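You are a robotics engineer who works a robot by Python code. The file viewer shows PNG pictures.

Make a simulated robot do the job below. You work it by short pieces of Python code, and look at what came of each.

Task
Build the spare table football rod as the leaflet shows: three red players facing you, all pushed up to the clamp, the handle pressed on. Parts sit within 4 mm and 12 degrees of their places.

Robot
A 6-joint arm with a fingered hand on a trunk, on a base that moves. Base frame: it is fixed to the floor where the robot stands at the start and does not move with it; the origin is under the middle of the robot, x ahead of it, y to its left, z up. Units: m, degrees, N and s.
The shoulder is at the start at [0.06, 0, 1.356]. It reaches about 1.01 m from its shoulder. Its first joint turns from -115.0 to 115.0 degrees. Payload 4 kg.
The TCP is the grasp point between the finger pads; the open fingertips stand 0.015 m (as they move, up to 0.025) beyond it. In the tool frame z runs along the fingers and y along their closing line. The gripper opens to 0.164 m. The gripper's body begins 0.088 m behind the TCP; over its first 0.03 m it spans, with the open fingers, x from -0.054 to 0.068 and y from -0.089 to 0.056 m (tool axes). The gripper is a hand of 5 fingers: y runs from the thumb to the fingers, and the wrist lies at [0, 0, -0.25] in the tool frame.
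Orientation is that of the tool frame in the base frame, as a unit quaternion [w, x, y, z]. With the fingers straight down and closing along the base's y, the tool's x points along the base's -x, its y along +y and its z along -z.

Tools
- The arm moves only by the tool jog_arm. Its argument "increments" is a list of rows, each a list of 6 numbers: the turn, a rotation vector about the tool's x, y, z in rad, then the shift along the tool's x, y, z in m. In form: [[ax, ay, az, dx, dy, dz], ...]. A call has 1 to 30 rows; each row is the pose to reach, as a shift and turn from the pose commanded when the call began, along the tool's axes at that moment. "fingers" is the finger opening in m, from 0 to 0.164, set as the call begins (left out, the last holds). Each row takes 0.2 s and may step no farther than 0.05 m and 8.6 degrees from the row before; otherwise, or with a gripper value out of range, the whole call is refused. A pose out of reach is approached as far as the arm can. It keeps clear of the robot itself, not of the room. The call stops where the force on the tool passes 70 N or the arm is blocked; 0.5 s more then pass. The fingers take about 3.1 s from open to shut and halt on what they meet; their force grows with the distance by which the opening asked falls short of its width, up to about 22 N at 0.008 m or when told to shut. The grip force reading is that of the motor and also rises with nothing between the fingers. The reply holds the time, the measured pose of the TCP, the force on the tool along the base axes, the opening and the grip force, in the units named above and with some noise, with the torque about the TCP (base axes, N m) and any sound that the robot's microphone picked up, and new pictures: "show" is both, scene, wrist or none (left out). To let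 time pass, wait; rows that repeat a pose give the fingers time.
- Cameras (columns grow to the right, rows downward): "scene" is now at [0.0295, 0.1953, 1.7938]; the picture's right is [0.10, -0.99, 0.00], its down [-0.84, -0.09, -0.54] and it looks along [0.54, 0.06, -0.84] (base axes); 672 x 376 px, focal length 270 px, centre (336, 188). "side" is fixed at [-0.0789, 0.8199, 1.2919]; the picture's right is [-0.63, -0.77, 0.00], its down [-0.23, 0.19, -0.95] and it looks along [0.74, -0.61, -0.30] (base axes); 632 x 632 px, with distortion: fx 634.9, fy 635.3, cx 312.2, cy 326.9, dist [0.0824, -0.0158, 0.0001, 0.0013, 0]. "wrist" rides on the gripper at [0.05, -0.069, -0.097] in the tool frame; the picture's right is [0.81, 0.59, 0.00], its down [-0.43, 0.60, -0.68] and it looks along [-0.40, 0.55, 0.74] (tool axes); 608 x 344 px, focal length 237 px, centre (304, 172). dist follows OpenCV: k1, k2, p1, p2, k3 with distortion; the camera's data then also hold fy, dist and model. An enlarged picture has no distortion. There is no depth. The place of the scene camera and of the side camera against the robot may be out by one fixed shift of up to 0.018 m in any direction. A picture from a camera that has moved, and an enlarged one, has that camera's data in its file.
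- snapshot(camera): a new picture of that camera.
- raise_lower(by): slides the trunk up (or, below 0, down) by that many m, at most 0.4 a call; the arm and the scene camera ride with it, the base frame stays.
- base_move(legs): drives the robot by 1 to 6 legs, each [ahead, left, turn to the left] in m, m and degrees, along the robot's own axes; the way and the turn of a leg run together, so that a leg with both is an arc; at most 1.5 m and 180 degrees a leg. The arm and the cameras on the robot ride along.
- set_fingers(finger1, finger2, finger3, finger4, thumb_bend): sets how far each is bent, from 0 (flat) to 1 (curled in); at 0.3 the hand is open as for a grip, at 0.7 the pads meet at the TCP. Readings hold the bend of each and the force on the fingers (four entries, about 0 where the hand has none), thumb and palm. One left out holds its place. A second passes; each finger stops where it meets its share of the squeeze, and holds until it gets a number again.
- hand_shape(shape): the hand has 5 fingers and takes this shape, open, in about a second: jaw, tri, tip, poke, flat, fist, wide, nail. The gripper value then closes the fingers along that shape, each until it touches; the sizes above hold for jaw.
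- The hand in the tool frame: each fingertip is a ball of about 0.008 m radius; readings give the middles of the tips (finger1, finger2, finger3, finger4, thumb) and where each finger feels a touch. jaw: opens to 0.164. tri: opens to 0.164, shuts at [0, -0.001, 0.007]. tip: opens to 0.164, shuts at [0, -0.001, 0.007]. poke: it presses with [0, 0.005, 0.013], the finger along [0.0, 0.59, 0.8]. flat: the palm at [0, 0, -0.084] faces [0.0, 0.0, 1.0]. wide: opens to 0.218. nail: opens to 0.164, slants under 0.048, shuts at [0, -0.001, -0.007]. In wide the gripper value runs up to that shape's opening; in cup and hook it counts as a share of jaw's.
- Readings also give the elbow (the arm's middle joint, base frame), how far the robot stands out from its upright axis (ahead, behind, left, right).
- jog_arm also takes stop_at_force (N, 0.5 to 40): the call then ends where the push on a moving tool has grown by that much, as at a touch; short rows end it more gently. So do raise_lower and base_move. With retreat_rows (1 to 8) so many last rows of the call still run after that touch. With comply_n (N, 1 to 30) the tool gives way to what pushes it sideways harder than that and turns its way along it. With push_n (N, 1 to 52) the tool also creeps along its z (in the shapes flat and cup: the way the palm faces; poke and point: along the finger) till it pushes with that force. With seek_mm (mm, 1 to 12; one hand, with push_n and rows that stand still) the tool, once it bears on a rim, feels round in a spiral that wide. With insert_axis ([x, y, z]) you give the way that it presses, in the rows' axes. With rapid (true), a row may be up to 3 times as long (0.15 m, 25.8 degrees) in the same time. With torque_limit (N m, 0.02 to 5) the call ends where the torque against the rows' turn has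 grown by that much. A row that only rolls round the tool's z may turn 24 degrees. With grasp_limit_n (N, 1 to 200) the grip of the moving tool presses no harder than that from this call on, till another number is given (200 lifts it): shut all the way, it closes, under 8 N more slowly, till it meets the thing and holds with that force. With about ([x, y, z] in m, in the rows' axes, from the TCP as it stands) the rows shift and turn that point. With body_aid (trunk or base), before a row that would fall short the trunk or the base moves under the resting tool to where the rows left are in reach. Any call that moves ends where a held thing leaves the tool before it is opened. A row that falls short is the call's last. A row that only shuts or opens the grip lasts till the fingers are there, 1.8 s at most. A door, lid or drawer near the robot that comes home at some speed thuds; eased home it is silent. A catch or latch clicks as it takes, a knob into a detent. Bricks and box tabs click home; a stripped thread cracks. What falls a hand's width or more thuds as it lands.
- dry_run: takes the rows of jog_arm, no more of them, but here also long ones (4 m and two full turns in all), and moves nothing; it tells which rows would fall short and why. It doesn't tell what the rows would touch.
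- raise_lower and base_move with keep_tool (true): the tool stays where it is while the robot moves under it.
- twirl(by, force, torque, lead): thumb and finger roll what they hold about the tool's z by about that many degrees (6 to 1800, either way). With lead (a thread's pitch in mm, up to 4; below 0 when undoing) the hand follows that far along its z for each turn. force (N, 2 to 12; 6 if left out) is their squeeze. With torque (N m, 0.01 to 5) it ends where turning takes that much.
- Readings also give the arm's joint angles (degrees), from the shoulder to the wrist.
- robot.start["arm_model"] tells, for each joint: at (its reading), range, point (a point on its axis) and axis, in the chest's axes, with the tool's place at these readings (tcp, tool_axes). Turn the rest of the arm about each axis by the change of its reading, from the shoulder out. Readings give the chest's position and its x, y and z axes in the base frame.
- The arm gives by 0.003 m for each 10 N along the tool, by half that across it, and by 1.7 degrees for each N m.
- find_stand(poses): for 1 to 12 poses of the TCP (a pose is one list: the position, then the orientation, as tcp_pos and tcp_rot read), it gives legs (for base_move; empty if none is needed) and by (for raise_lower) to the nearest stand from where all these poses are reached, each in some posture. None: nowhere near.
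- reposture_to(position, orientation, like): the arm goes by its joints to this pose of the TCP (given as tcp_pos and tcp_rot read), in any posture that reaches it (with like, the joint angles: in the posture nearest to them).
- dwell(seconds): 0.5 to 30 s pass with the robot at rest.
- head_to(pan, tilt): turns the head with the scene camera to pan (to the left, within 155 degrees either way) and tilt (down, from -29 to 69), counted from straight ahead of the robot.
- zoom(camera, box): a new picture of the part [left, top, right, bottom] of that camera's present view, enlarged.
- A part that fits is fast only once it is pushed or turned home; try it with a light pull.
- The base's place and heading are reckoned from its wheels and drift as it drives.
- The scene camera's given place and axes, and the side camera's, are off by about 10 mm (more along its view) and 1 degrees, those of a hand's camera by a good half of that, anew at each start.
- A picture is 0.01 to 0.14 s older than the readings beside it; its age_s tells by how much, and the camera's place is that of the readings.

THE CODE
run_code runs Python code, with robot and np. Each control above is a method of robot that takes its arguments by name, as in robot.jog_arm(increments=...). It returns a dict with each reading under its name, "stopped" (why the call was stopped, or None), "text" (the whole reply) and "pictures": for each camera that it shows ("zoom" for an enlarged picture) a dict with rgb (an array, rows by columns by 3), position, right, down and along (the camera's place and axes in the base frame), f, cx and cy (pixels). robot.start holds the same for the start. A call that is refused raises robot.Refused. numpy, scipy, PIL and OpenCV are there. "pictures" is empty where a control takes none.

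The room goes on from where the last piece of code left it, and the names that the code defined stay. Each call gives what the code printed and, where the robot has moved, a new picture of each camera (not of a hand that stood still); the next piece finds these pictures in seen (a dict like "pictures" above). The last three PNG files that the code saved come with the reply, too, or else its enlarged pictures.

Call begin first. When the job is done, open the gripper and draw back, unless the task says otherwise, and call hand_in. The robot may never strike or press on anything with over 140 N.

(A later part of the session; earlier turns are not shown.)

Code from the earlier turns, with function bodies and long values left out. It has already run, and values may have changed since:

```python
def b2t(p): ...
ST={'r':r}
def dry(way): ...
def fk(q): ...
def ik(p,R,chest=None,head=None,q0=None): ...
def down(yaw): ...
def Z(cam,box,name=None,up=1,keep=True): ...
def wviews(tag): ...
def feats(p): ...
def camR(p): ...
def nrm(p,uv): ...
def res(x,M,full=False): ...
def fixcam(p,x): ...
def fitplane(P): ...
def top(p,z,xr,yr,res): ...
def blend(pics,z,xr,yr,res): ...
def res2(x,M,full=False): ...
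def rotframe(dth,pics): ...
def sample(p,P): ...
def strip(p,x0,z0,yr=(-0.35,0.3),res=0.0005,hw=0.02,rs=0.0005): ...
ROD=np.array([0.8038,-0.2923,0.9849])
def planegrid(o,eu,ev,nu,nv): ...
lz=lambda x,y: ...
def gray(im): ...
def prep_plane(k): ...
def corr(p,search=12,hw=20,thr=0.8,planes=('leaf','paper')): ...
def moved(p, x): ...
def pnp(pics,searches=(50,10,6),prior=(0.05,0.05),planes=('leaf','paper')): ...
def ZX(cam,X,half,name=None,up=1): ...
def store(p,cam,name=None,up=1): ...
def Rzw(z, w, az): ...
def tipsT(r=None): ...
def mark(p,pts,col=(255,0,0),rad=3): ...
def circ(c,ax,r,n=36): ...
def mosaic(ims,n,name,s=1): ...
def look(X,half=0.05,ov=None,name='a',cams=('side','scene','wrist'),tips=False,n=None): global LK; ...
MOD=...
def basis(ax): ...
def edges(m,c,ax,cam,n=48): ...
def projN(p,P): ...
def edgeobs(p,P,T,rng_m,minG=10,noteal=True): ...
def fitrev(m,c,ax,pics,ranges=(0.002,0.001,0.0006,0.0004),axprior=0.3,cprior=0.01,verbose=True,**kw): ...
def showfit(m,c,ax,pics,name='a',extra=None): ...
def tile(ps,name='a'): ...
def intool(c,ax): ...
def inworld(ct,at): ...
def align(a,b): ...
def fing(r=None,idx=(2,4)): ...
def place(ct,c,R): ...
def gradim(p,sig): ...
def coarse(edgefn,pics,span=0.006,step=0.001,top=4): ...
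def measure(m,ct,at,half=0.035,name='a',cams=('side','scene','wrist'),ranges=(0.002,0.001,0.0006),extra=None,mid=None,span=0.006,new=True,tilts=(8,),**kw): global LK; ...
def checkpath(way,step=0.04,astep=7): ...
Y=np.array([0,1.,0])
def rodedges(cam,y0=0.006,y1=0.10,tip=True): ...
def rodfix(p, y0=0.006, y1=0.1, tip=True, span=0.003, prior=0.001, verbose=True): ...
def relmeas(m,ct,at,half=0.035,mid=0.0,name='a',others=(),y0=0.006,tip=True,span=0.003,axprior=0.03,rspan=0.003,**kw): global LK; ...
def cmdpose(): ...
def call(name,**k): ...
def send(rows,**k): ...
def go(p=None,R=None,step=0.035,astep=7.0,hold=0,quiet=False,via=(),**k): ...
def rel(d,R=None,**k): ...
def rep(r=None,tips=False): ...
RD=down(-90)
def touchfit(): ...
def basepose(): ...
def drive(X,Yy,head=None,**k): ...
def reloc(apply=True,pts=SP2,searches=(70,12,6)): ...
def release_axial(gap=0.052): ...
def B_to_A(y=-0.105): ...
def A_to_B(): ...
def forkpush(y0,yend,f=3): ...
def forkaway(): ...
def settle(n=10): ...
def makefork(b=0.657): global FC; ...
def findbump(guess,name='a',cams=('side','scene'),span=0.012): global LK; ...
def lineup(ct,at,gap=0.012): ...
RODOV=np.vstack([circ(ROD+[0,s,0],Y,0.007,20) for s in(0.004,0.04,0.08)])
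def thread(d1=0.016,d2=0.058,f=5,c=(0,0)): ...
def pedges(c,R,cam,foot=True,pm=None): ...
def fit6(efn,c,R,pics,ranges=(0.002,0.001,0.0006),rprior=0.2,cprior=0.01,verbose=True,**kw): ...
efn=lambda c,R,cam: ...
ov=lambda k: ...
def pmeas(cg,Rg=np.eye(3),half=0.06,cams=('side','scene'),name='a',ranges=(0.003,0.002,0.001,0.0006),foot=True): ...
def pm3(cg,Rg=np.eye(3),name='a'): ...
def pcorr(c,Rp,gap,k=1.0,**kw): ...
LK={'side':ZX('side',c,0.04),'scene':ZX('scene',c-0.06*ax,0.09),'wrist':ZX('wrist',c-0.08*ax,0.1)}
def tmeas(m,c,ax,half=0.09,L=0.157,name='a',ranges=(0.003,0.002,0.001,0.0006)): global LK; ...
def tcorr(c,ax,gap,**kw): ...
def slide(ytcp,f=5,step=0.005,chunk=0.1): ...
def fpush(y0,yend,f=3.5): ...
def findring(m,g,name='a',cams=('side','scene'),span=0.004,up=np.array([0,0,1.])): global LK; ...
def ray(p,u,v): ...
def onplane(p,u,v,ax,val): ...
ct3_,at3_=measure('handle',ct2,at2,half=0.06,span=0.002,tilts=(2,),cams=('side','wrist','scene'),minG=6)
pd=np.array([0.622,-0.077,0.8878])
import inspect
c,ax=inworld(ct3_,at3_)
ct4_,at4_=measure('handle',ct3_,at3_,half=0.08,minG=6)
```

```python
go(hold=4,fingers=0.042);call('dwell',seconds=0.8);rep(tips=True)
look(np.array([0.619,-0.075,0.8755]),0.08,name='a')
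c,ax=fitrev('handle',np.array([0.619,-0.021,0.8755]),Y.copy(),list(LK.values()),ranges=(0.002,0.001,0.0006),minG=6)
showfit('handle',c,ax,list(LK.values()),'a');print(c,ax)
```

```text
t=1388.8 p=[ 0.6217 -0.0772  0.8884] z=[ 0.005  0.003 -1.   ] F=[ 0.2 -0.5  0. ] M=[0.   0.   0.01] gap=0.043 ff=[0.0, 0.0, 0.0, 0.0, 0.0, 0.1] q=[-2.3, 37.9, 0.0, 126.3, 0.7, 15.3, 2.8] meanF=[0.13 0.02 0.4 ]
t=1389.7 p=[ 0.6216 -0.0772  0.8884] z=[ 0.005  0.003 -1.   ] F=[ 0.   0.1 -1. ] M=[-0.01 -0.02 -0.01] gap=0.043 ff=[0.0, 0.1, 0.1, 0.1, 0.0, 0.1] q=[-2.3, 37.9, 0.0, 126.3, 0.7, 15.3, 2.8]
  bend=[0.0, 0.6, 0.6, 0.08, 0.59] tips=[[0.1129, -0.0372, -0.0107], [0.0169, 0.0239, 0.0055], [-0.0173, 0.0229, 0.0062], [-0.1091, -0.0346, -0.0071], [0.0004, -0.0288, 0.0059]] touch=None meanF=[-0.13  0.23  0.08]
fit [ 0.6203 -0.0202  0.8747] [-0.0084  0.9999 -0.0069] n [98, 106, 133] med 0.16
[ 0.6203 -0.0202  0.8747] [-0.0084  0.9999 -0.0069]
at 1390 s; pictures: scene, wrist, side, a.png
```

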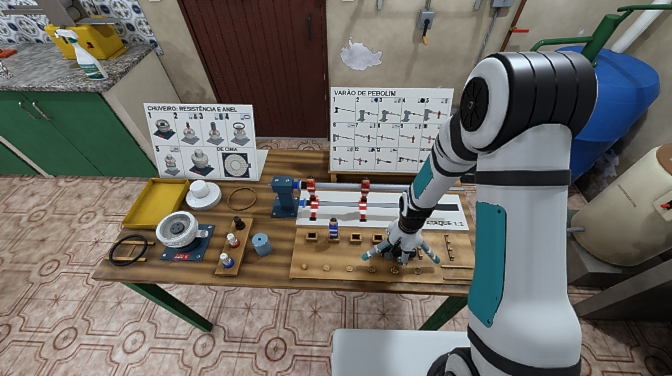

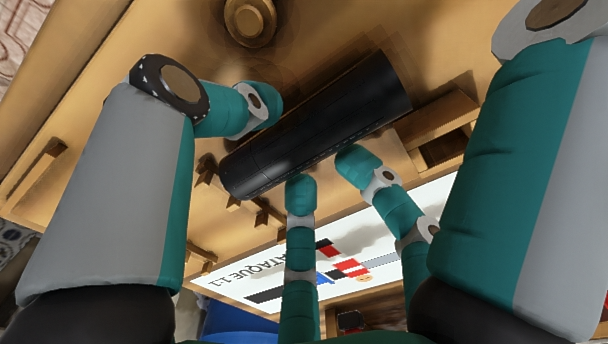

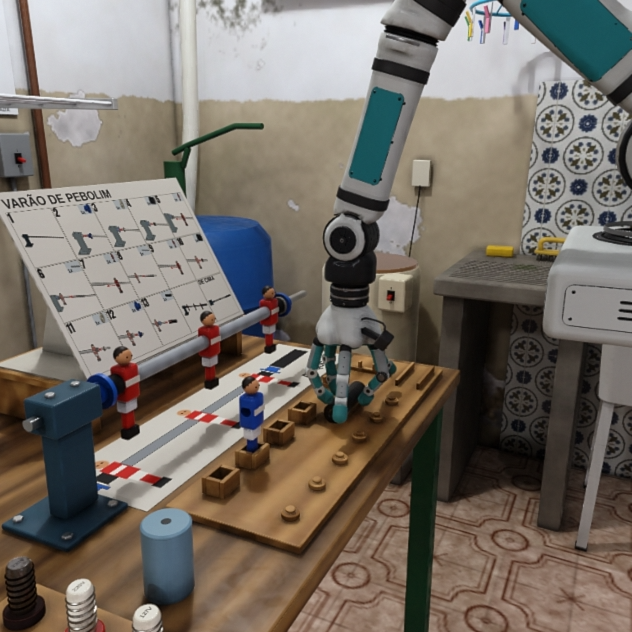

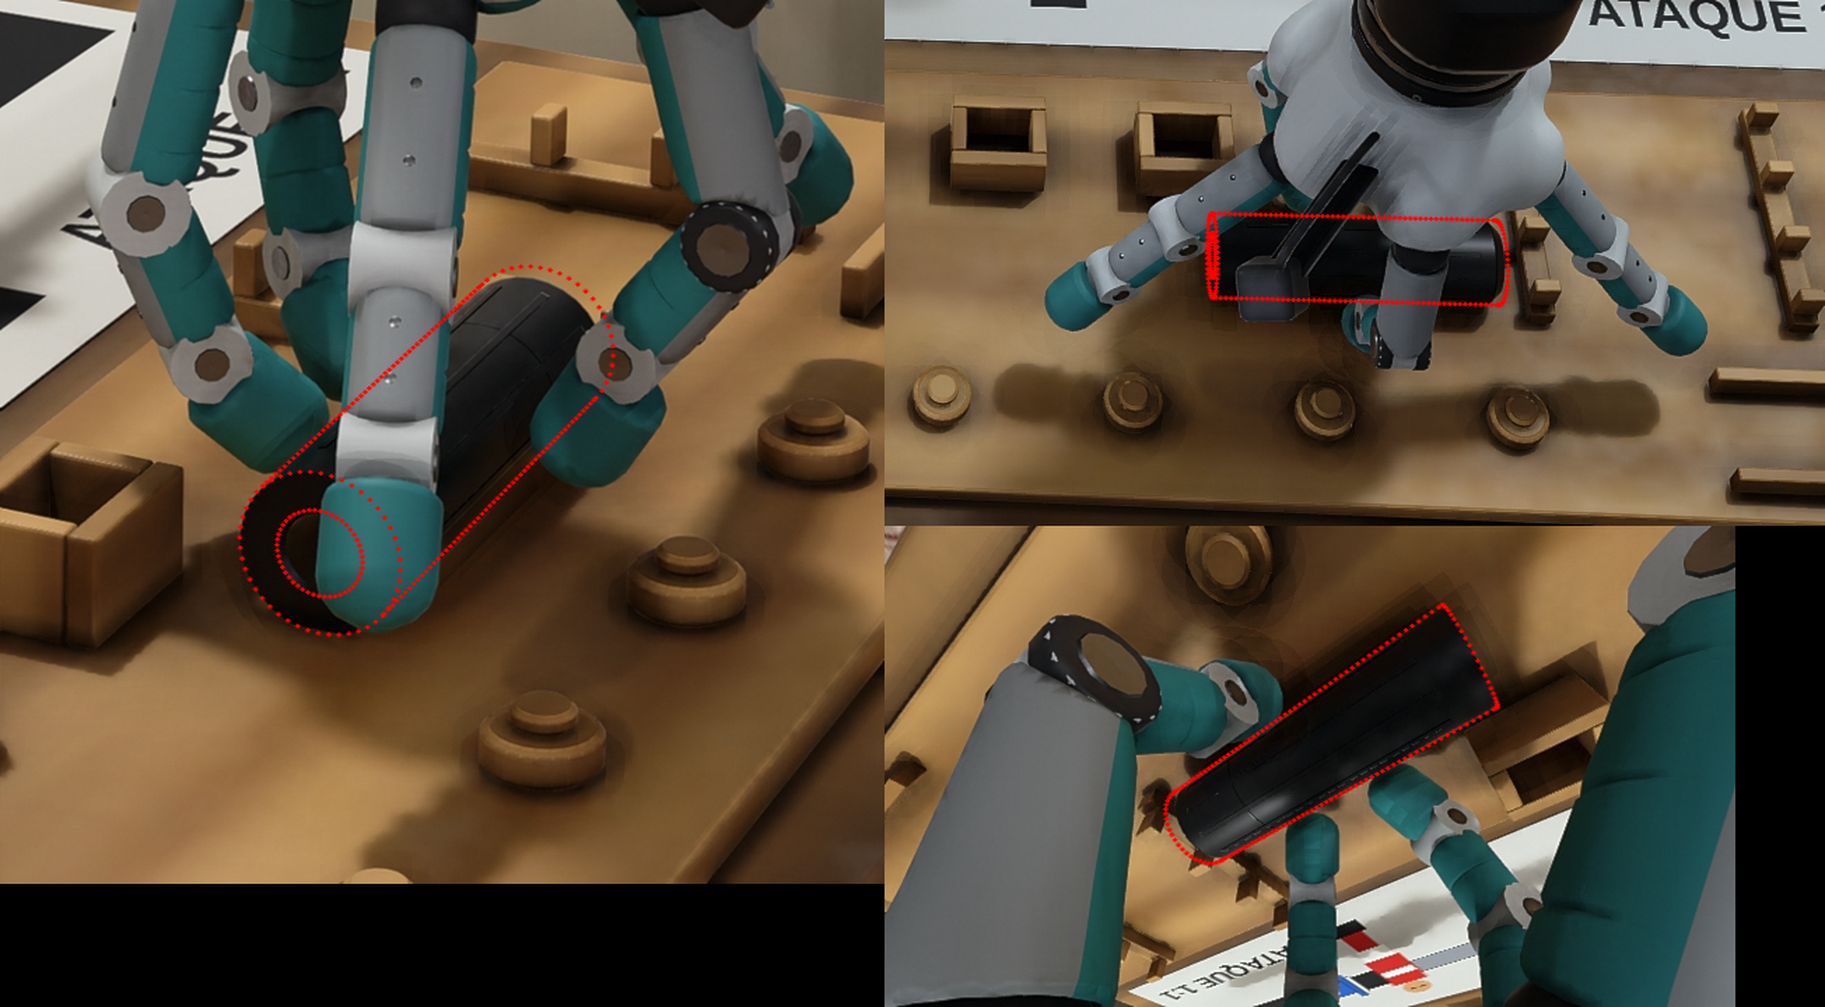

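```python
go([0.6223,-0.0765,0.8800],RD,step=0.002,stop_at_force=2.5,hold=2)
if not ST['r']['stopped']:
    go(hold=8,fingers=0.0,grasp_limit_n=12);settle();rep(tips=True)
    look(np.array([0.619,-0.075,0.8755]),0.08,name='a')
```

```text
t=1391.2 p=[ 0.6225 -0.0758  0.8806] z=[-0.006 -0.009 -1.   ] F=[0.4 0.3 0.5] M=[-0.01 -0.    0.  ] gap=0.043 ff=[0.0, 0.0, 0.1, 0.0, 0.1, 0.1] q=[-2.8, 39.5, 0.0, 125.3, -1.5, 15.4, 5.6] meanF=[ 0.07 -0.02  0.12]
t=1393.8 p=[ 0.6227 -0.0761  0.8801] z=[-0.006 -0.009 -1.   ] F=[ 1.2  0.6 -0.6] M=[0.   0.03 0.  ] gap=0.0353 ff=[0.1, 5.0, 4.5, 0.0, 10.0, 0.0] q=[-2.8, 39.5, 0.0, 125.2, -1.5, 15.3, 5.5] meanF=[-0.01  0.04  0.05]
t=1395.0 p=[ 0.6232 -0.0762  0.8812] z=[-0.006 -0.009 -1.   ] F=[-0.5 -0.6  0.4] M=[ 0.04 -0.02  0.02] gap=0.0349 ff=[0.0, 5.6, 4.8, 0.0, 10.7, 0.1] q=[-2.8, 39.5, 0.0, 125.2, -1.5, 15.3, 5.5]
  bend=[0.27, 0.63, 0.63, 0.18, 0.61] tips=[[0.0887, -0.0289, 0.0052], [0.0131, 0.0179, 0.006], [-0.0139, 0.0195, 0.0054], [-0.0984, -0.032, 0.0021], [0.0001, -0.0246, 0.0064]] touch=[None, [0.0129, 0.0131, 0.0042], [-0.0147, 0.0131, 0.0036], None, [0.0001, -0.0193, 0.0048]] meanF=[-0.06  0.2   0.03]
at 1395 s; pictures: scene, wrist, side, a.png
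```

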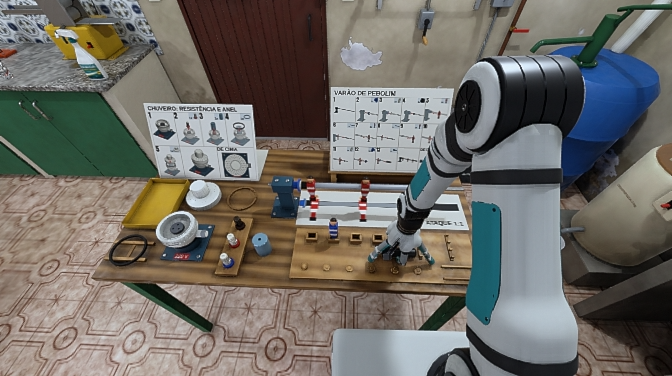

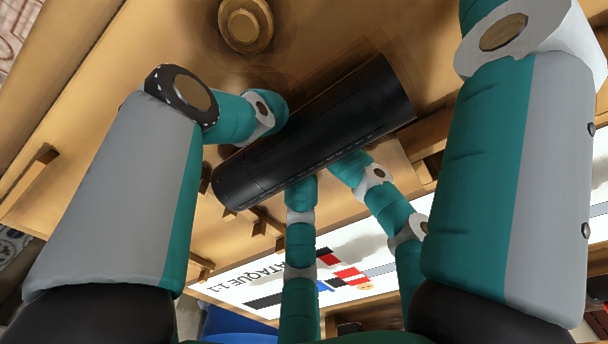

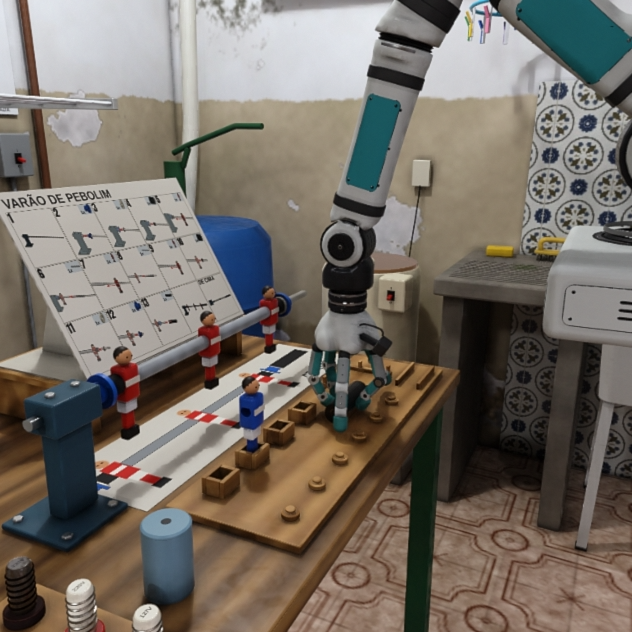

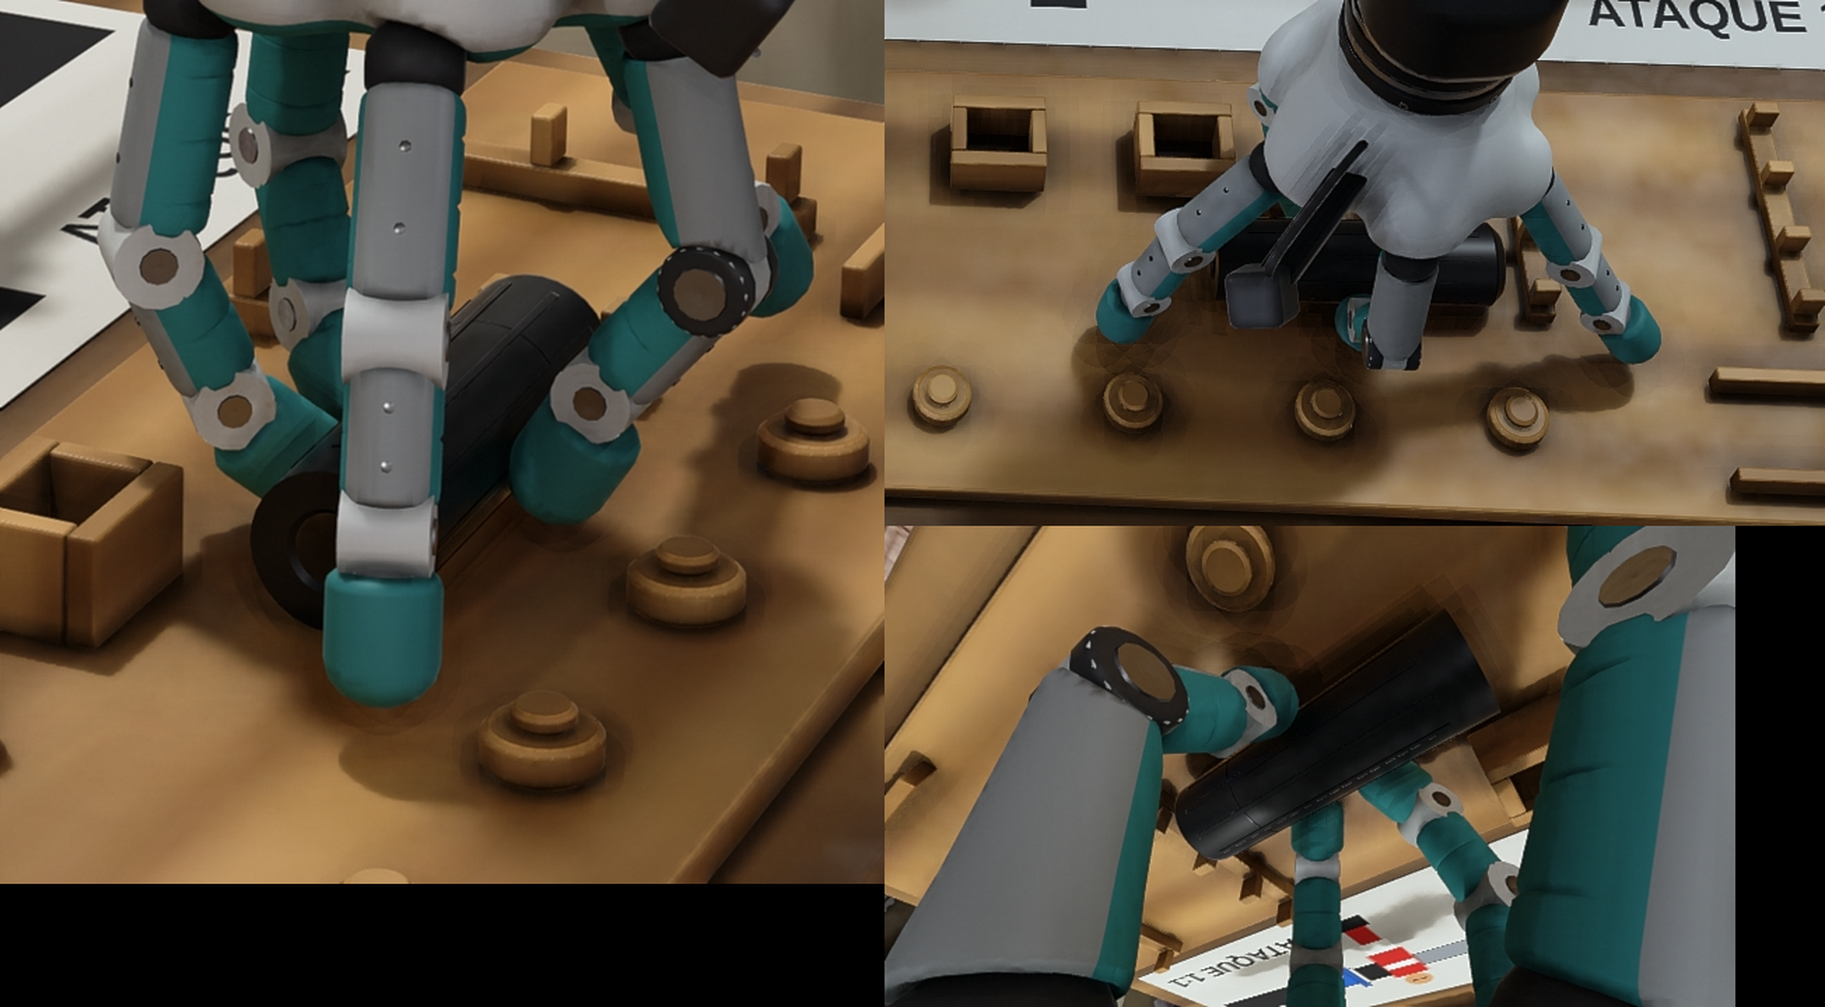

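```python
ct5=intool(np.array([0.6205,-0.0202,0.8752]),Y)
rel([0,0,0.025],step=0.005,stop_at_force=4);settle();rep(tips=True)
ct5_,at5_=measure('handle',*ct5,half=0.08,minG=6,span=0,ranges=(0.003,0.002,0.001,0.0006))
call('dwell',seconds=5);rep(tips=True)
ct5_,at5_=measure('handle',ct5_,at5_,half=0.08,minG=6,span=0)
```

```text
t=1396.6 p=[ 0.6223 -0.0766  0.9045] z=[-0.006 -0.009 -1.   ] F=[ 0.8  0.2 -0.2] M=[-0.02 -0.01  0.01] gap=0.0343 ff=[0.0, 5.5, 5.1, 0.0, 11.1, 0.0] q=[-2.7, 35.4, 0.0, 126.6, -1.3, 18.1, 5.2]
t=1397.8 p=[ 0.6224 -0.0766  0.9041] z=[-0.006 -0.009 -1.   ] F=[-0.2 -0.4 -1. ] M=[-0.    0.04  0.01] gap=0.0332 ff=[0.1, 5.7, 5.2, 0.0, 11.2, 0.0] q=[-2.7, 35.4, 0.0, 126.6, -1.3, 18.1, 5.2]
  bend=[0.27, 0.63, 0.63, 0.18, 0.61] tips=[[0.0887, -0.0289, 0.0052], [0.0141, 0.0176, 0.007], [-0.0138, 0.0196, 0.0062], [-0.0984, -0.032, 0.0021], [0.0001, -0.0246, 0.0064]] touch=[None, [0.0125, 0.0114, 0.0047], [-0.0144, 0.0127, 0.0029], None, [0.0002, -0.0191, 0.0049]] meanF=[ 0.26  0.05 -0.9 ]
fit [ 0.6187 -0.0193  0.8992] [-0.0237  0.9997 -0.0004] n [65, 109, 114] med 0.149
in tool [ 0.0573 -0.0037  0.0045] [ 0.9997 -0.0239 -0.0081] moved mm [ 1.2 -1.  -1.1] deg 1.4
t=1402.8 p=[ 0.6225 -0.0766  0.9041] z=[-0.006 -0.009 -1.   ] F=[ 0.5 -0.  -0.7] M=[-0.01 -0.03  0.  ] gap=0.0348 ff=[0.0, 6.5, 5.2, 0.0, 12.0, 0.0] q=[-2.7, 35.4, 0.0, 126.6, -1.3, 18.1, 5.2]
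  bend=[0.27, 0.63, 0.63, 0.18, 0.61] tips=[[0.0887, -0.0289, 0.0052], [0.0133, 0.0178, 0.0066], [-0.0138, 0.0185, 0.0048], [-0.0984, -0.032, 0.0021], [0.0001, -0.0246, 0.0064]] touch=[None, [0.0129, 0.0125, 0.0048], [-0.0141, 0.0126, 0.004], None, [0.0004, -0.019, 0.0055]] meanF=[ 0.08 -0.04 -0.6 ]
fit [ 0.6187 -0.0194  0.8998] [-0.023   0.9997  0.001 ] n [69, 104, 112] med 0.163
in tool [ 0.0573 -0.0037  0.0038] [ 0.9997 -0.0233 -0.0095] moved mm [-0.  -0.  -0.6] deg 0.1
at 1403 s; pictures: scene, wrist, side, a.png
```

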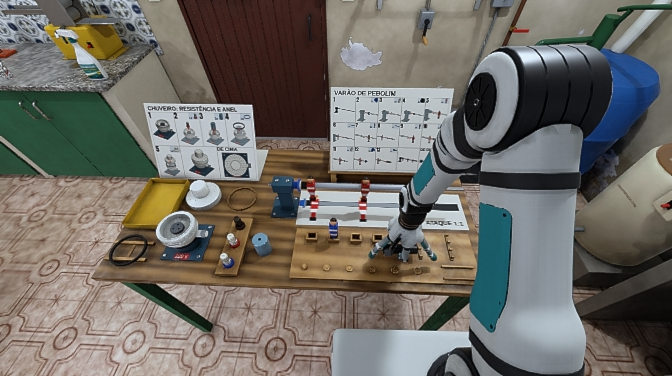

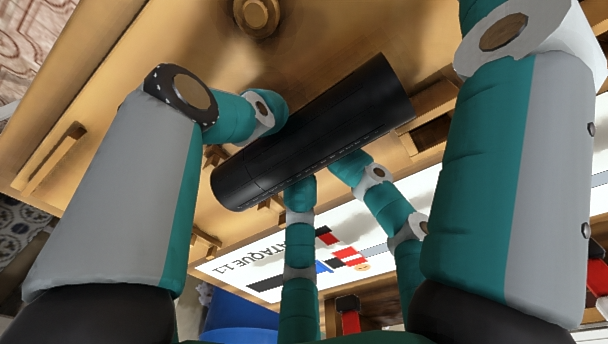

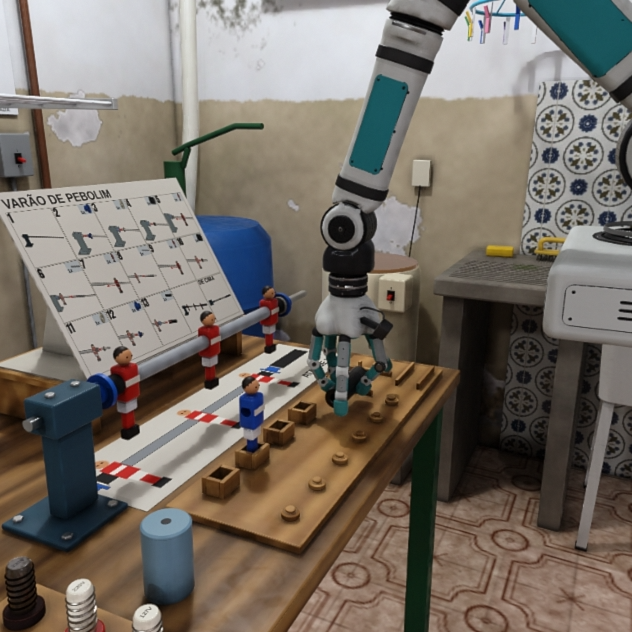

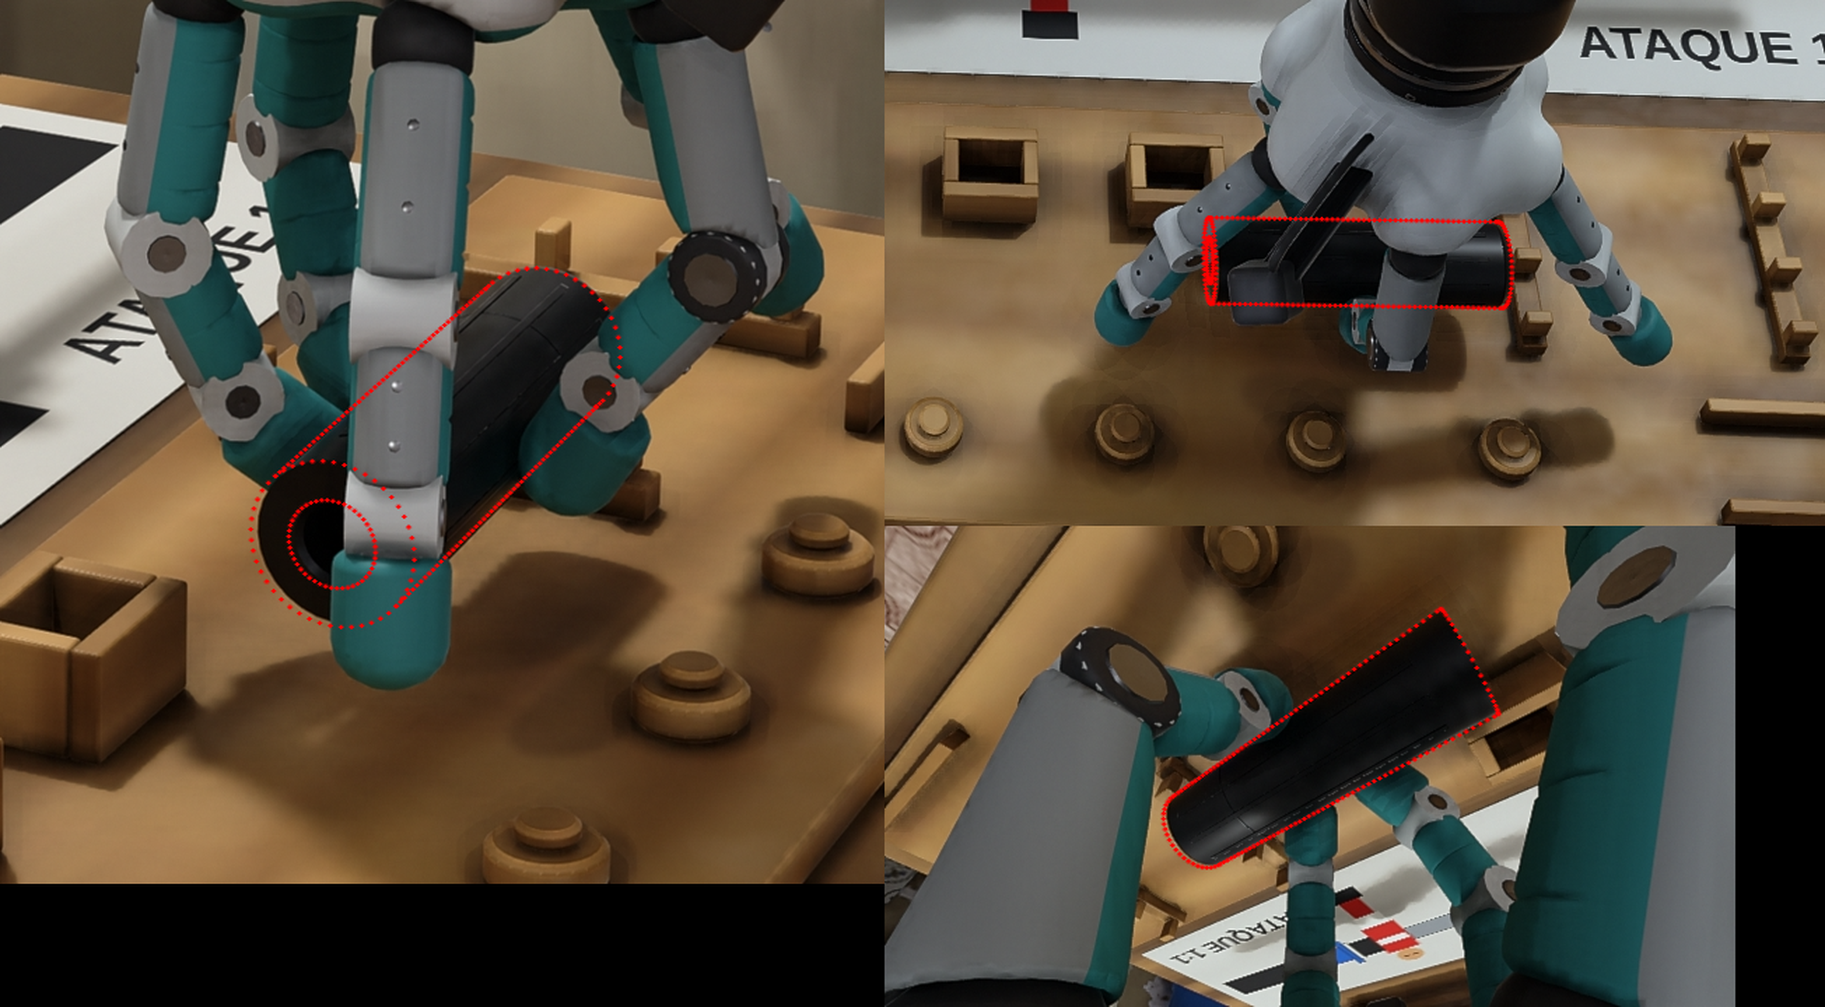

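```python
go([0.625,-0.08,0.99],RD,step=0.015)
call('raise_lower',by=float(1.356-b2t(ST['r']['chest position'])[2]),keep_tool=True);rep(tips=True)
Rn=align(RD@at5_,Y)@RD
pt=place(ct5_,ROD-Y*0.02,Rn);print(pt)
checkpath([(np.array([0.70,-0.30,0.99]),RD),(np.array([0.74,pt[1],0.99]),Rn),(pt,Rn),(pt+Y*0.1,Rn)])
```

```text
t=1404.5 p=[ 0.6256 -0.0791  0.9899] z=[-0.007  0.    -1.   ] F=[-0.2 -1.5  0.6] M=[-0.    0.01  0.  ] gap=0.0339 ff=[0.0, 6.5, 4.8, 0.0, 11.7, 0.1] q=[-2.0, 22.4, 0.0, 128.5, 0.1, 29.1, 3.1]
t=1406.5 p=[ 0.6259 -0.0797  0.9896] z=[ 0.  0. -1.] F=[-1.1 -0.  -1. ] M=[ 0.   -0.01 -0.01] gap=0.0345 ff=[0.0, 6.0, 5.4, 0.1, 11.9, 0.0] q=[-1.9, 36.2, 0.0, 126.2, 0.0, 17.3, 3.2]
  bend=[0.27, 0.63, 0.63, 0.18, 0.61] tips=[[0.0887, -0.0289, 0.0052], [0.014, 0.0189, 0.0057], [-0.0144, 0.0193, 0.0061], [-0.0984, -0.032, 0.0021], [0.0001, -0.0246, 0.0064]] touch=[None, [0.0125, 0.0138, 0.0041], [-0.0138, 0.0126, 0.004], None, [0.0, -0.0185, 0.0052]]
[ 0.8062 -0.3696  0.9893]
min [  3.2  37.2   0.   75.1  -0.7  18.8 -25.4] max [ 28.4  59.6   0.  123.7   0.3  44.9  -2.1] maxstep [4.8 3.9 0.  8.1 0.4 4.1 4.9]
at 1406 s; pictures: scene, wrist, side
```

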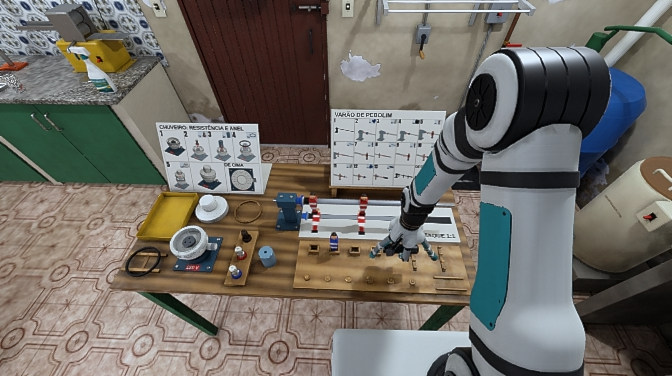

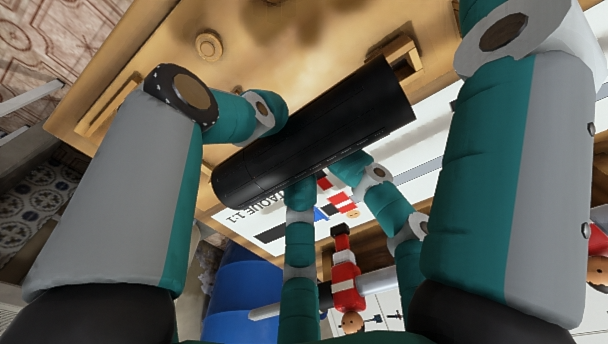

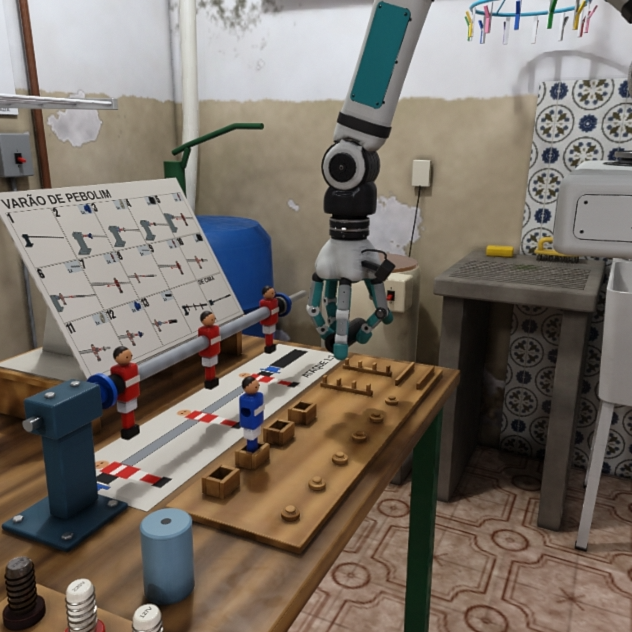

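```python
go([0.74,pt[1],0.99],Rn,via=[(np.array([0.70,-0.30,0.99]),RD)],step=0.02,astep=4)
go(pt,Rn,step=0.005,stop_at_force=3,hold=2);call('dwell',seconds=0.8);rep(tips=True)
c,ax=inworld(ct5_,at5_);print(c,ax)
c,ax=tmeas('handle',c,ax,L=0.11,half=0.07)
```

```text
t=1410.8 p=[ 0.7395 -0.3686  0.9906] z=[ 0.002 -0.008 -1.   ] F=[ 0.1  0.2 -1.9] M=[-0.    0.02  0.01] gap=0.0347 ff=[0.0, 5.9, 5.7, 0.1, 11.7, 0.0] q=[28.4, 51.6, 0.0, 91.3, -0.5, 36.3, -25.9]
t=1414.2 p=[ 0.8067 -0.368   0.9898] z=[-0.001 -0.01  -1.   ] F=[ 1.2 -0.1 -0.2] M=[0.04 0.03 0.04] gap=0.0347 ff=[0.1, 5.4, 5.8, 0.0, 11.3, 0.0] q=[25.6, 59.1, 0.0, 75.9, -0.5, 44.4, -22.8] meanF=[-0.16  0.2  -0.45]
t=1415.0 p=[ 0.8067 -0.368   0.9899] z=[-0.001 -0.01  -1.   ] F=[ 0.4 -0.4 -1.3] M=[-0.02  0.01  0.02] gap=0.0347 ff=[0.0, 5.4, 5.8, 0.0, 11.2, 0.0] q=[25.7, 59.1, 0.0, 75.9, -0.5, 44.4, -22.8]
  bend=[0.27, 0.63, 0.63, 0.18, 0.61] tips=[[0.0887, -0.0289, 0.0052], [0.014, 0.0189, 0.0057], [-0.0144, 0.0193, 0.0061], [-0.0984, -0.032, 0.0021], [0.0005, -0.0243, 0.0058]] touch=[None, [0.0137, 0.0135, 0.0057], [-0.0144, 0.0137, 0.0038], None, [-0.0001, -0.0185, 0.0042]] meanF=[-0.12 -0.02 -0.62]
[ 0.8042 -0.3107  0.9855] [-0.0014  1.     -0.0004]
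fit [ 0.8029 -0.3113  0.9863] [-0.0281  0.9994  0.0192] n [84, 110] med 0.205
mouth - tip mm [ -0.9 -19.    1.4] yaw,pitch [-1.6  1.1] in tool [ 0.0566 -0.0051  0.003 ] [ 0.9983 -0.05   -0.0291]
at 1415 s; pictures: scene, wrist, side, a.png
```

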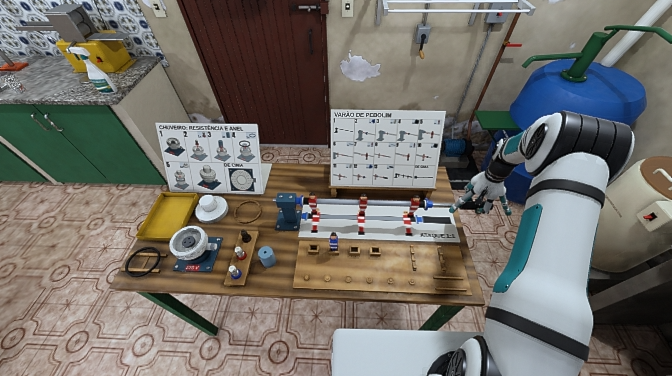

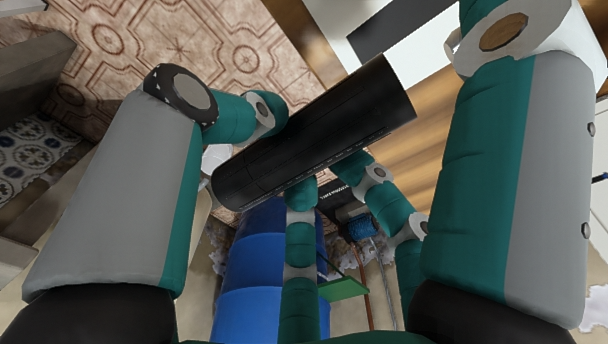

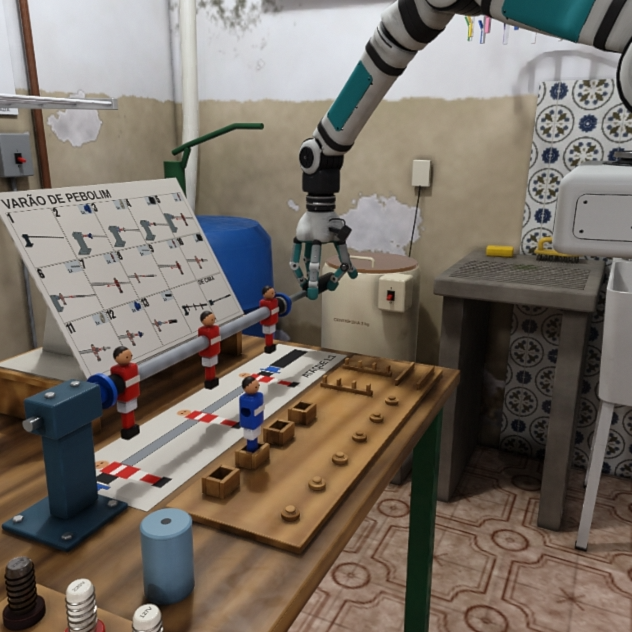

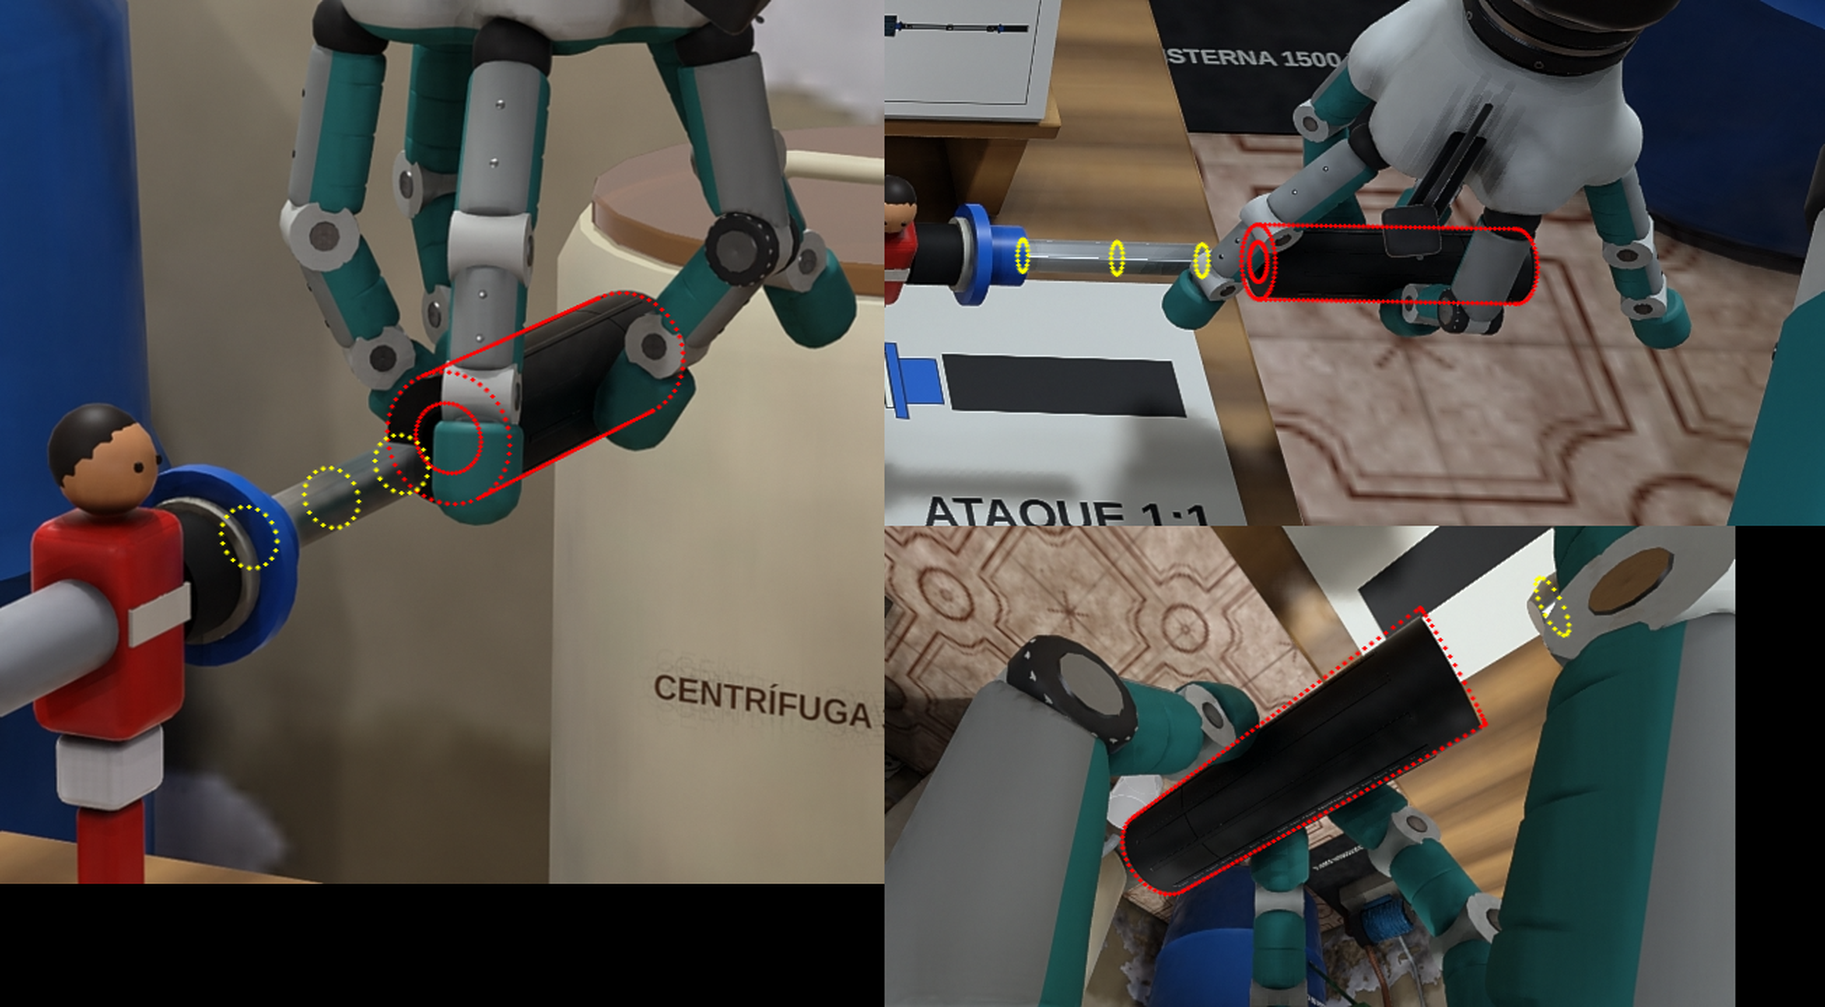

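```python
c0,a0=inworld(ct5_,at5_)
for r in (0.016,0.0155,0.015):
    MOD['handle']={'cyl':[(-0.11,0,r)],'mouth':[(0,0.0085,1)]}
    for cams in (('side','scene'),('side','scene','wrist')):
        print(r,cams,end=' ')
        c,ax=fitrev('handle',c0,a0,[LK[k] for k in cams],ranges=(0.002,0.001,0.0006),minG=6)
```

```text
0.016 ('side', 'scene') fit [ 0.8047 -0.3104  0.9846] [-0.0005  1.     -0.0048] n [74, 118] med 0.186
0.016 ('side', 'scene', 'wrist') fit [ 0.8058 -0.3102  0.9838] [ 0.0006  1.     -0.0088] n [79, 119, 106] med 0.284
0.0155 ('side', 'scene') fit [ 0.8029 -0.3108  0.9851] [-0.0217  0.9998 -0.0046] n [93, 115] med 0.298
0.0155 ('side', 'scene', 'wrist') fit [ 0.8051 -0.3102  0.9841] [ 0.0018  0.9999 -0.0146] n [81, 119, 102] med 0.396
0.015 ('side', 'scene') fit [ 0.8026 -0.3108  0.9843] [-0.0217  0.9996 -0.018 ] n [86, 126] med 0.476
0.015 ('side', 'scene', 'wrist') fit [ 0.8043 -0.3122  0.9838] [-0.01    0.9999  0.002 ] n [97, 131, 138] med 0.355
at 1415 s; pictures: none, as the robot has not moved
```

```python
MOD['handle']={'cyl':[(-0.11,0,0.016)],'mouth':[(0,0.0085,1)]}
rel([-0.0003,0.0135,-0.0003],step=0.003,stop_at_force=3,hold=2);call('dwell',seconds=0.8);rep()
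c0,a0=inworld(ct5_,at5_);print(c0,a0)
LK={'side':ZX('side',c0,0.03),'scene':ZX('scene',c0-0.02*a0,0.04),'wrist':ZX('wrist',c0-0.01*a0,0.035)}
c,ax=fitrev('handle',c0,a0,[LK['side'],LK['scene']],ranges=(0.001,0.0006),minG=6,axprior=0.02)
showfit('handle',c,ax,list(LK.values()),'a',RODOV)
mosaic([np.clip((p['rgb']/255.)**0.55*255,0,255).astype(np.uint8) for p in LK.values()],3,'b',1.0)
```

```text
t=1416.6 p=[ 0.8058 -0.3555  0.9884] z=[ 0.002 -0.011 -1.   ] F=[-0.1  0.2 -0.8] M=[-0.05  0.04  0.01] gap=0.0347 ff=[0.0, 5.4, 5.7, 0.1, 11.2, 0.0] q=[24.6, 58.3, 0.0, 77.6, -0.6, 43.6, -21.7] meanF=[ 0.2  -0.05  0.04]
t=1417.4 p=[ 0.8058 -0.3555  0.9883] z=[-0.001 -0.01  -1.   ] F=[-0.6  0.8 -0.5] M=[0.01 0.   0.01] gap=0.0347 ff=[0.0, 5.4, 5.8, 0.0, 11.3, 0.0] q=[24.6, 58.3, 0.0, 77.5, -0.6, 43.6, -21.7] meanF=[ 0.1  -0.17 -0.78]
[ 0.8033 -0.2982  0.9839] [-0.0014  1.     -0.0004]
fit [ 0.803  -0.2984  0.9857] [-0.0266  0.9993  0.0264] n [80, 125] med 0.31
at 1417 s; pictures: scene, wrist, side, a.png, b.png
```

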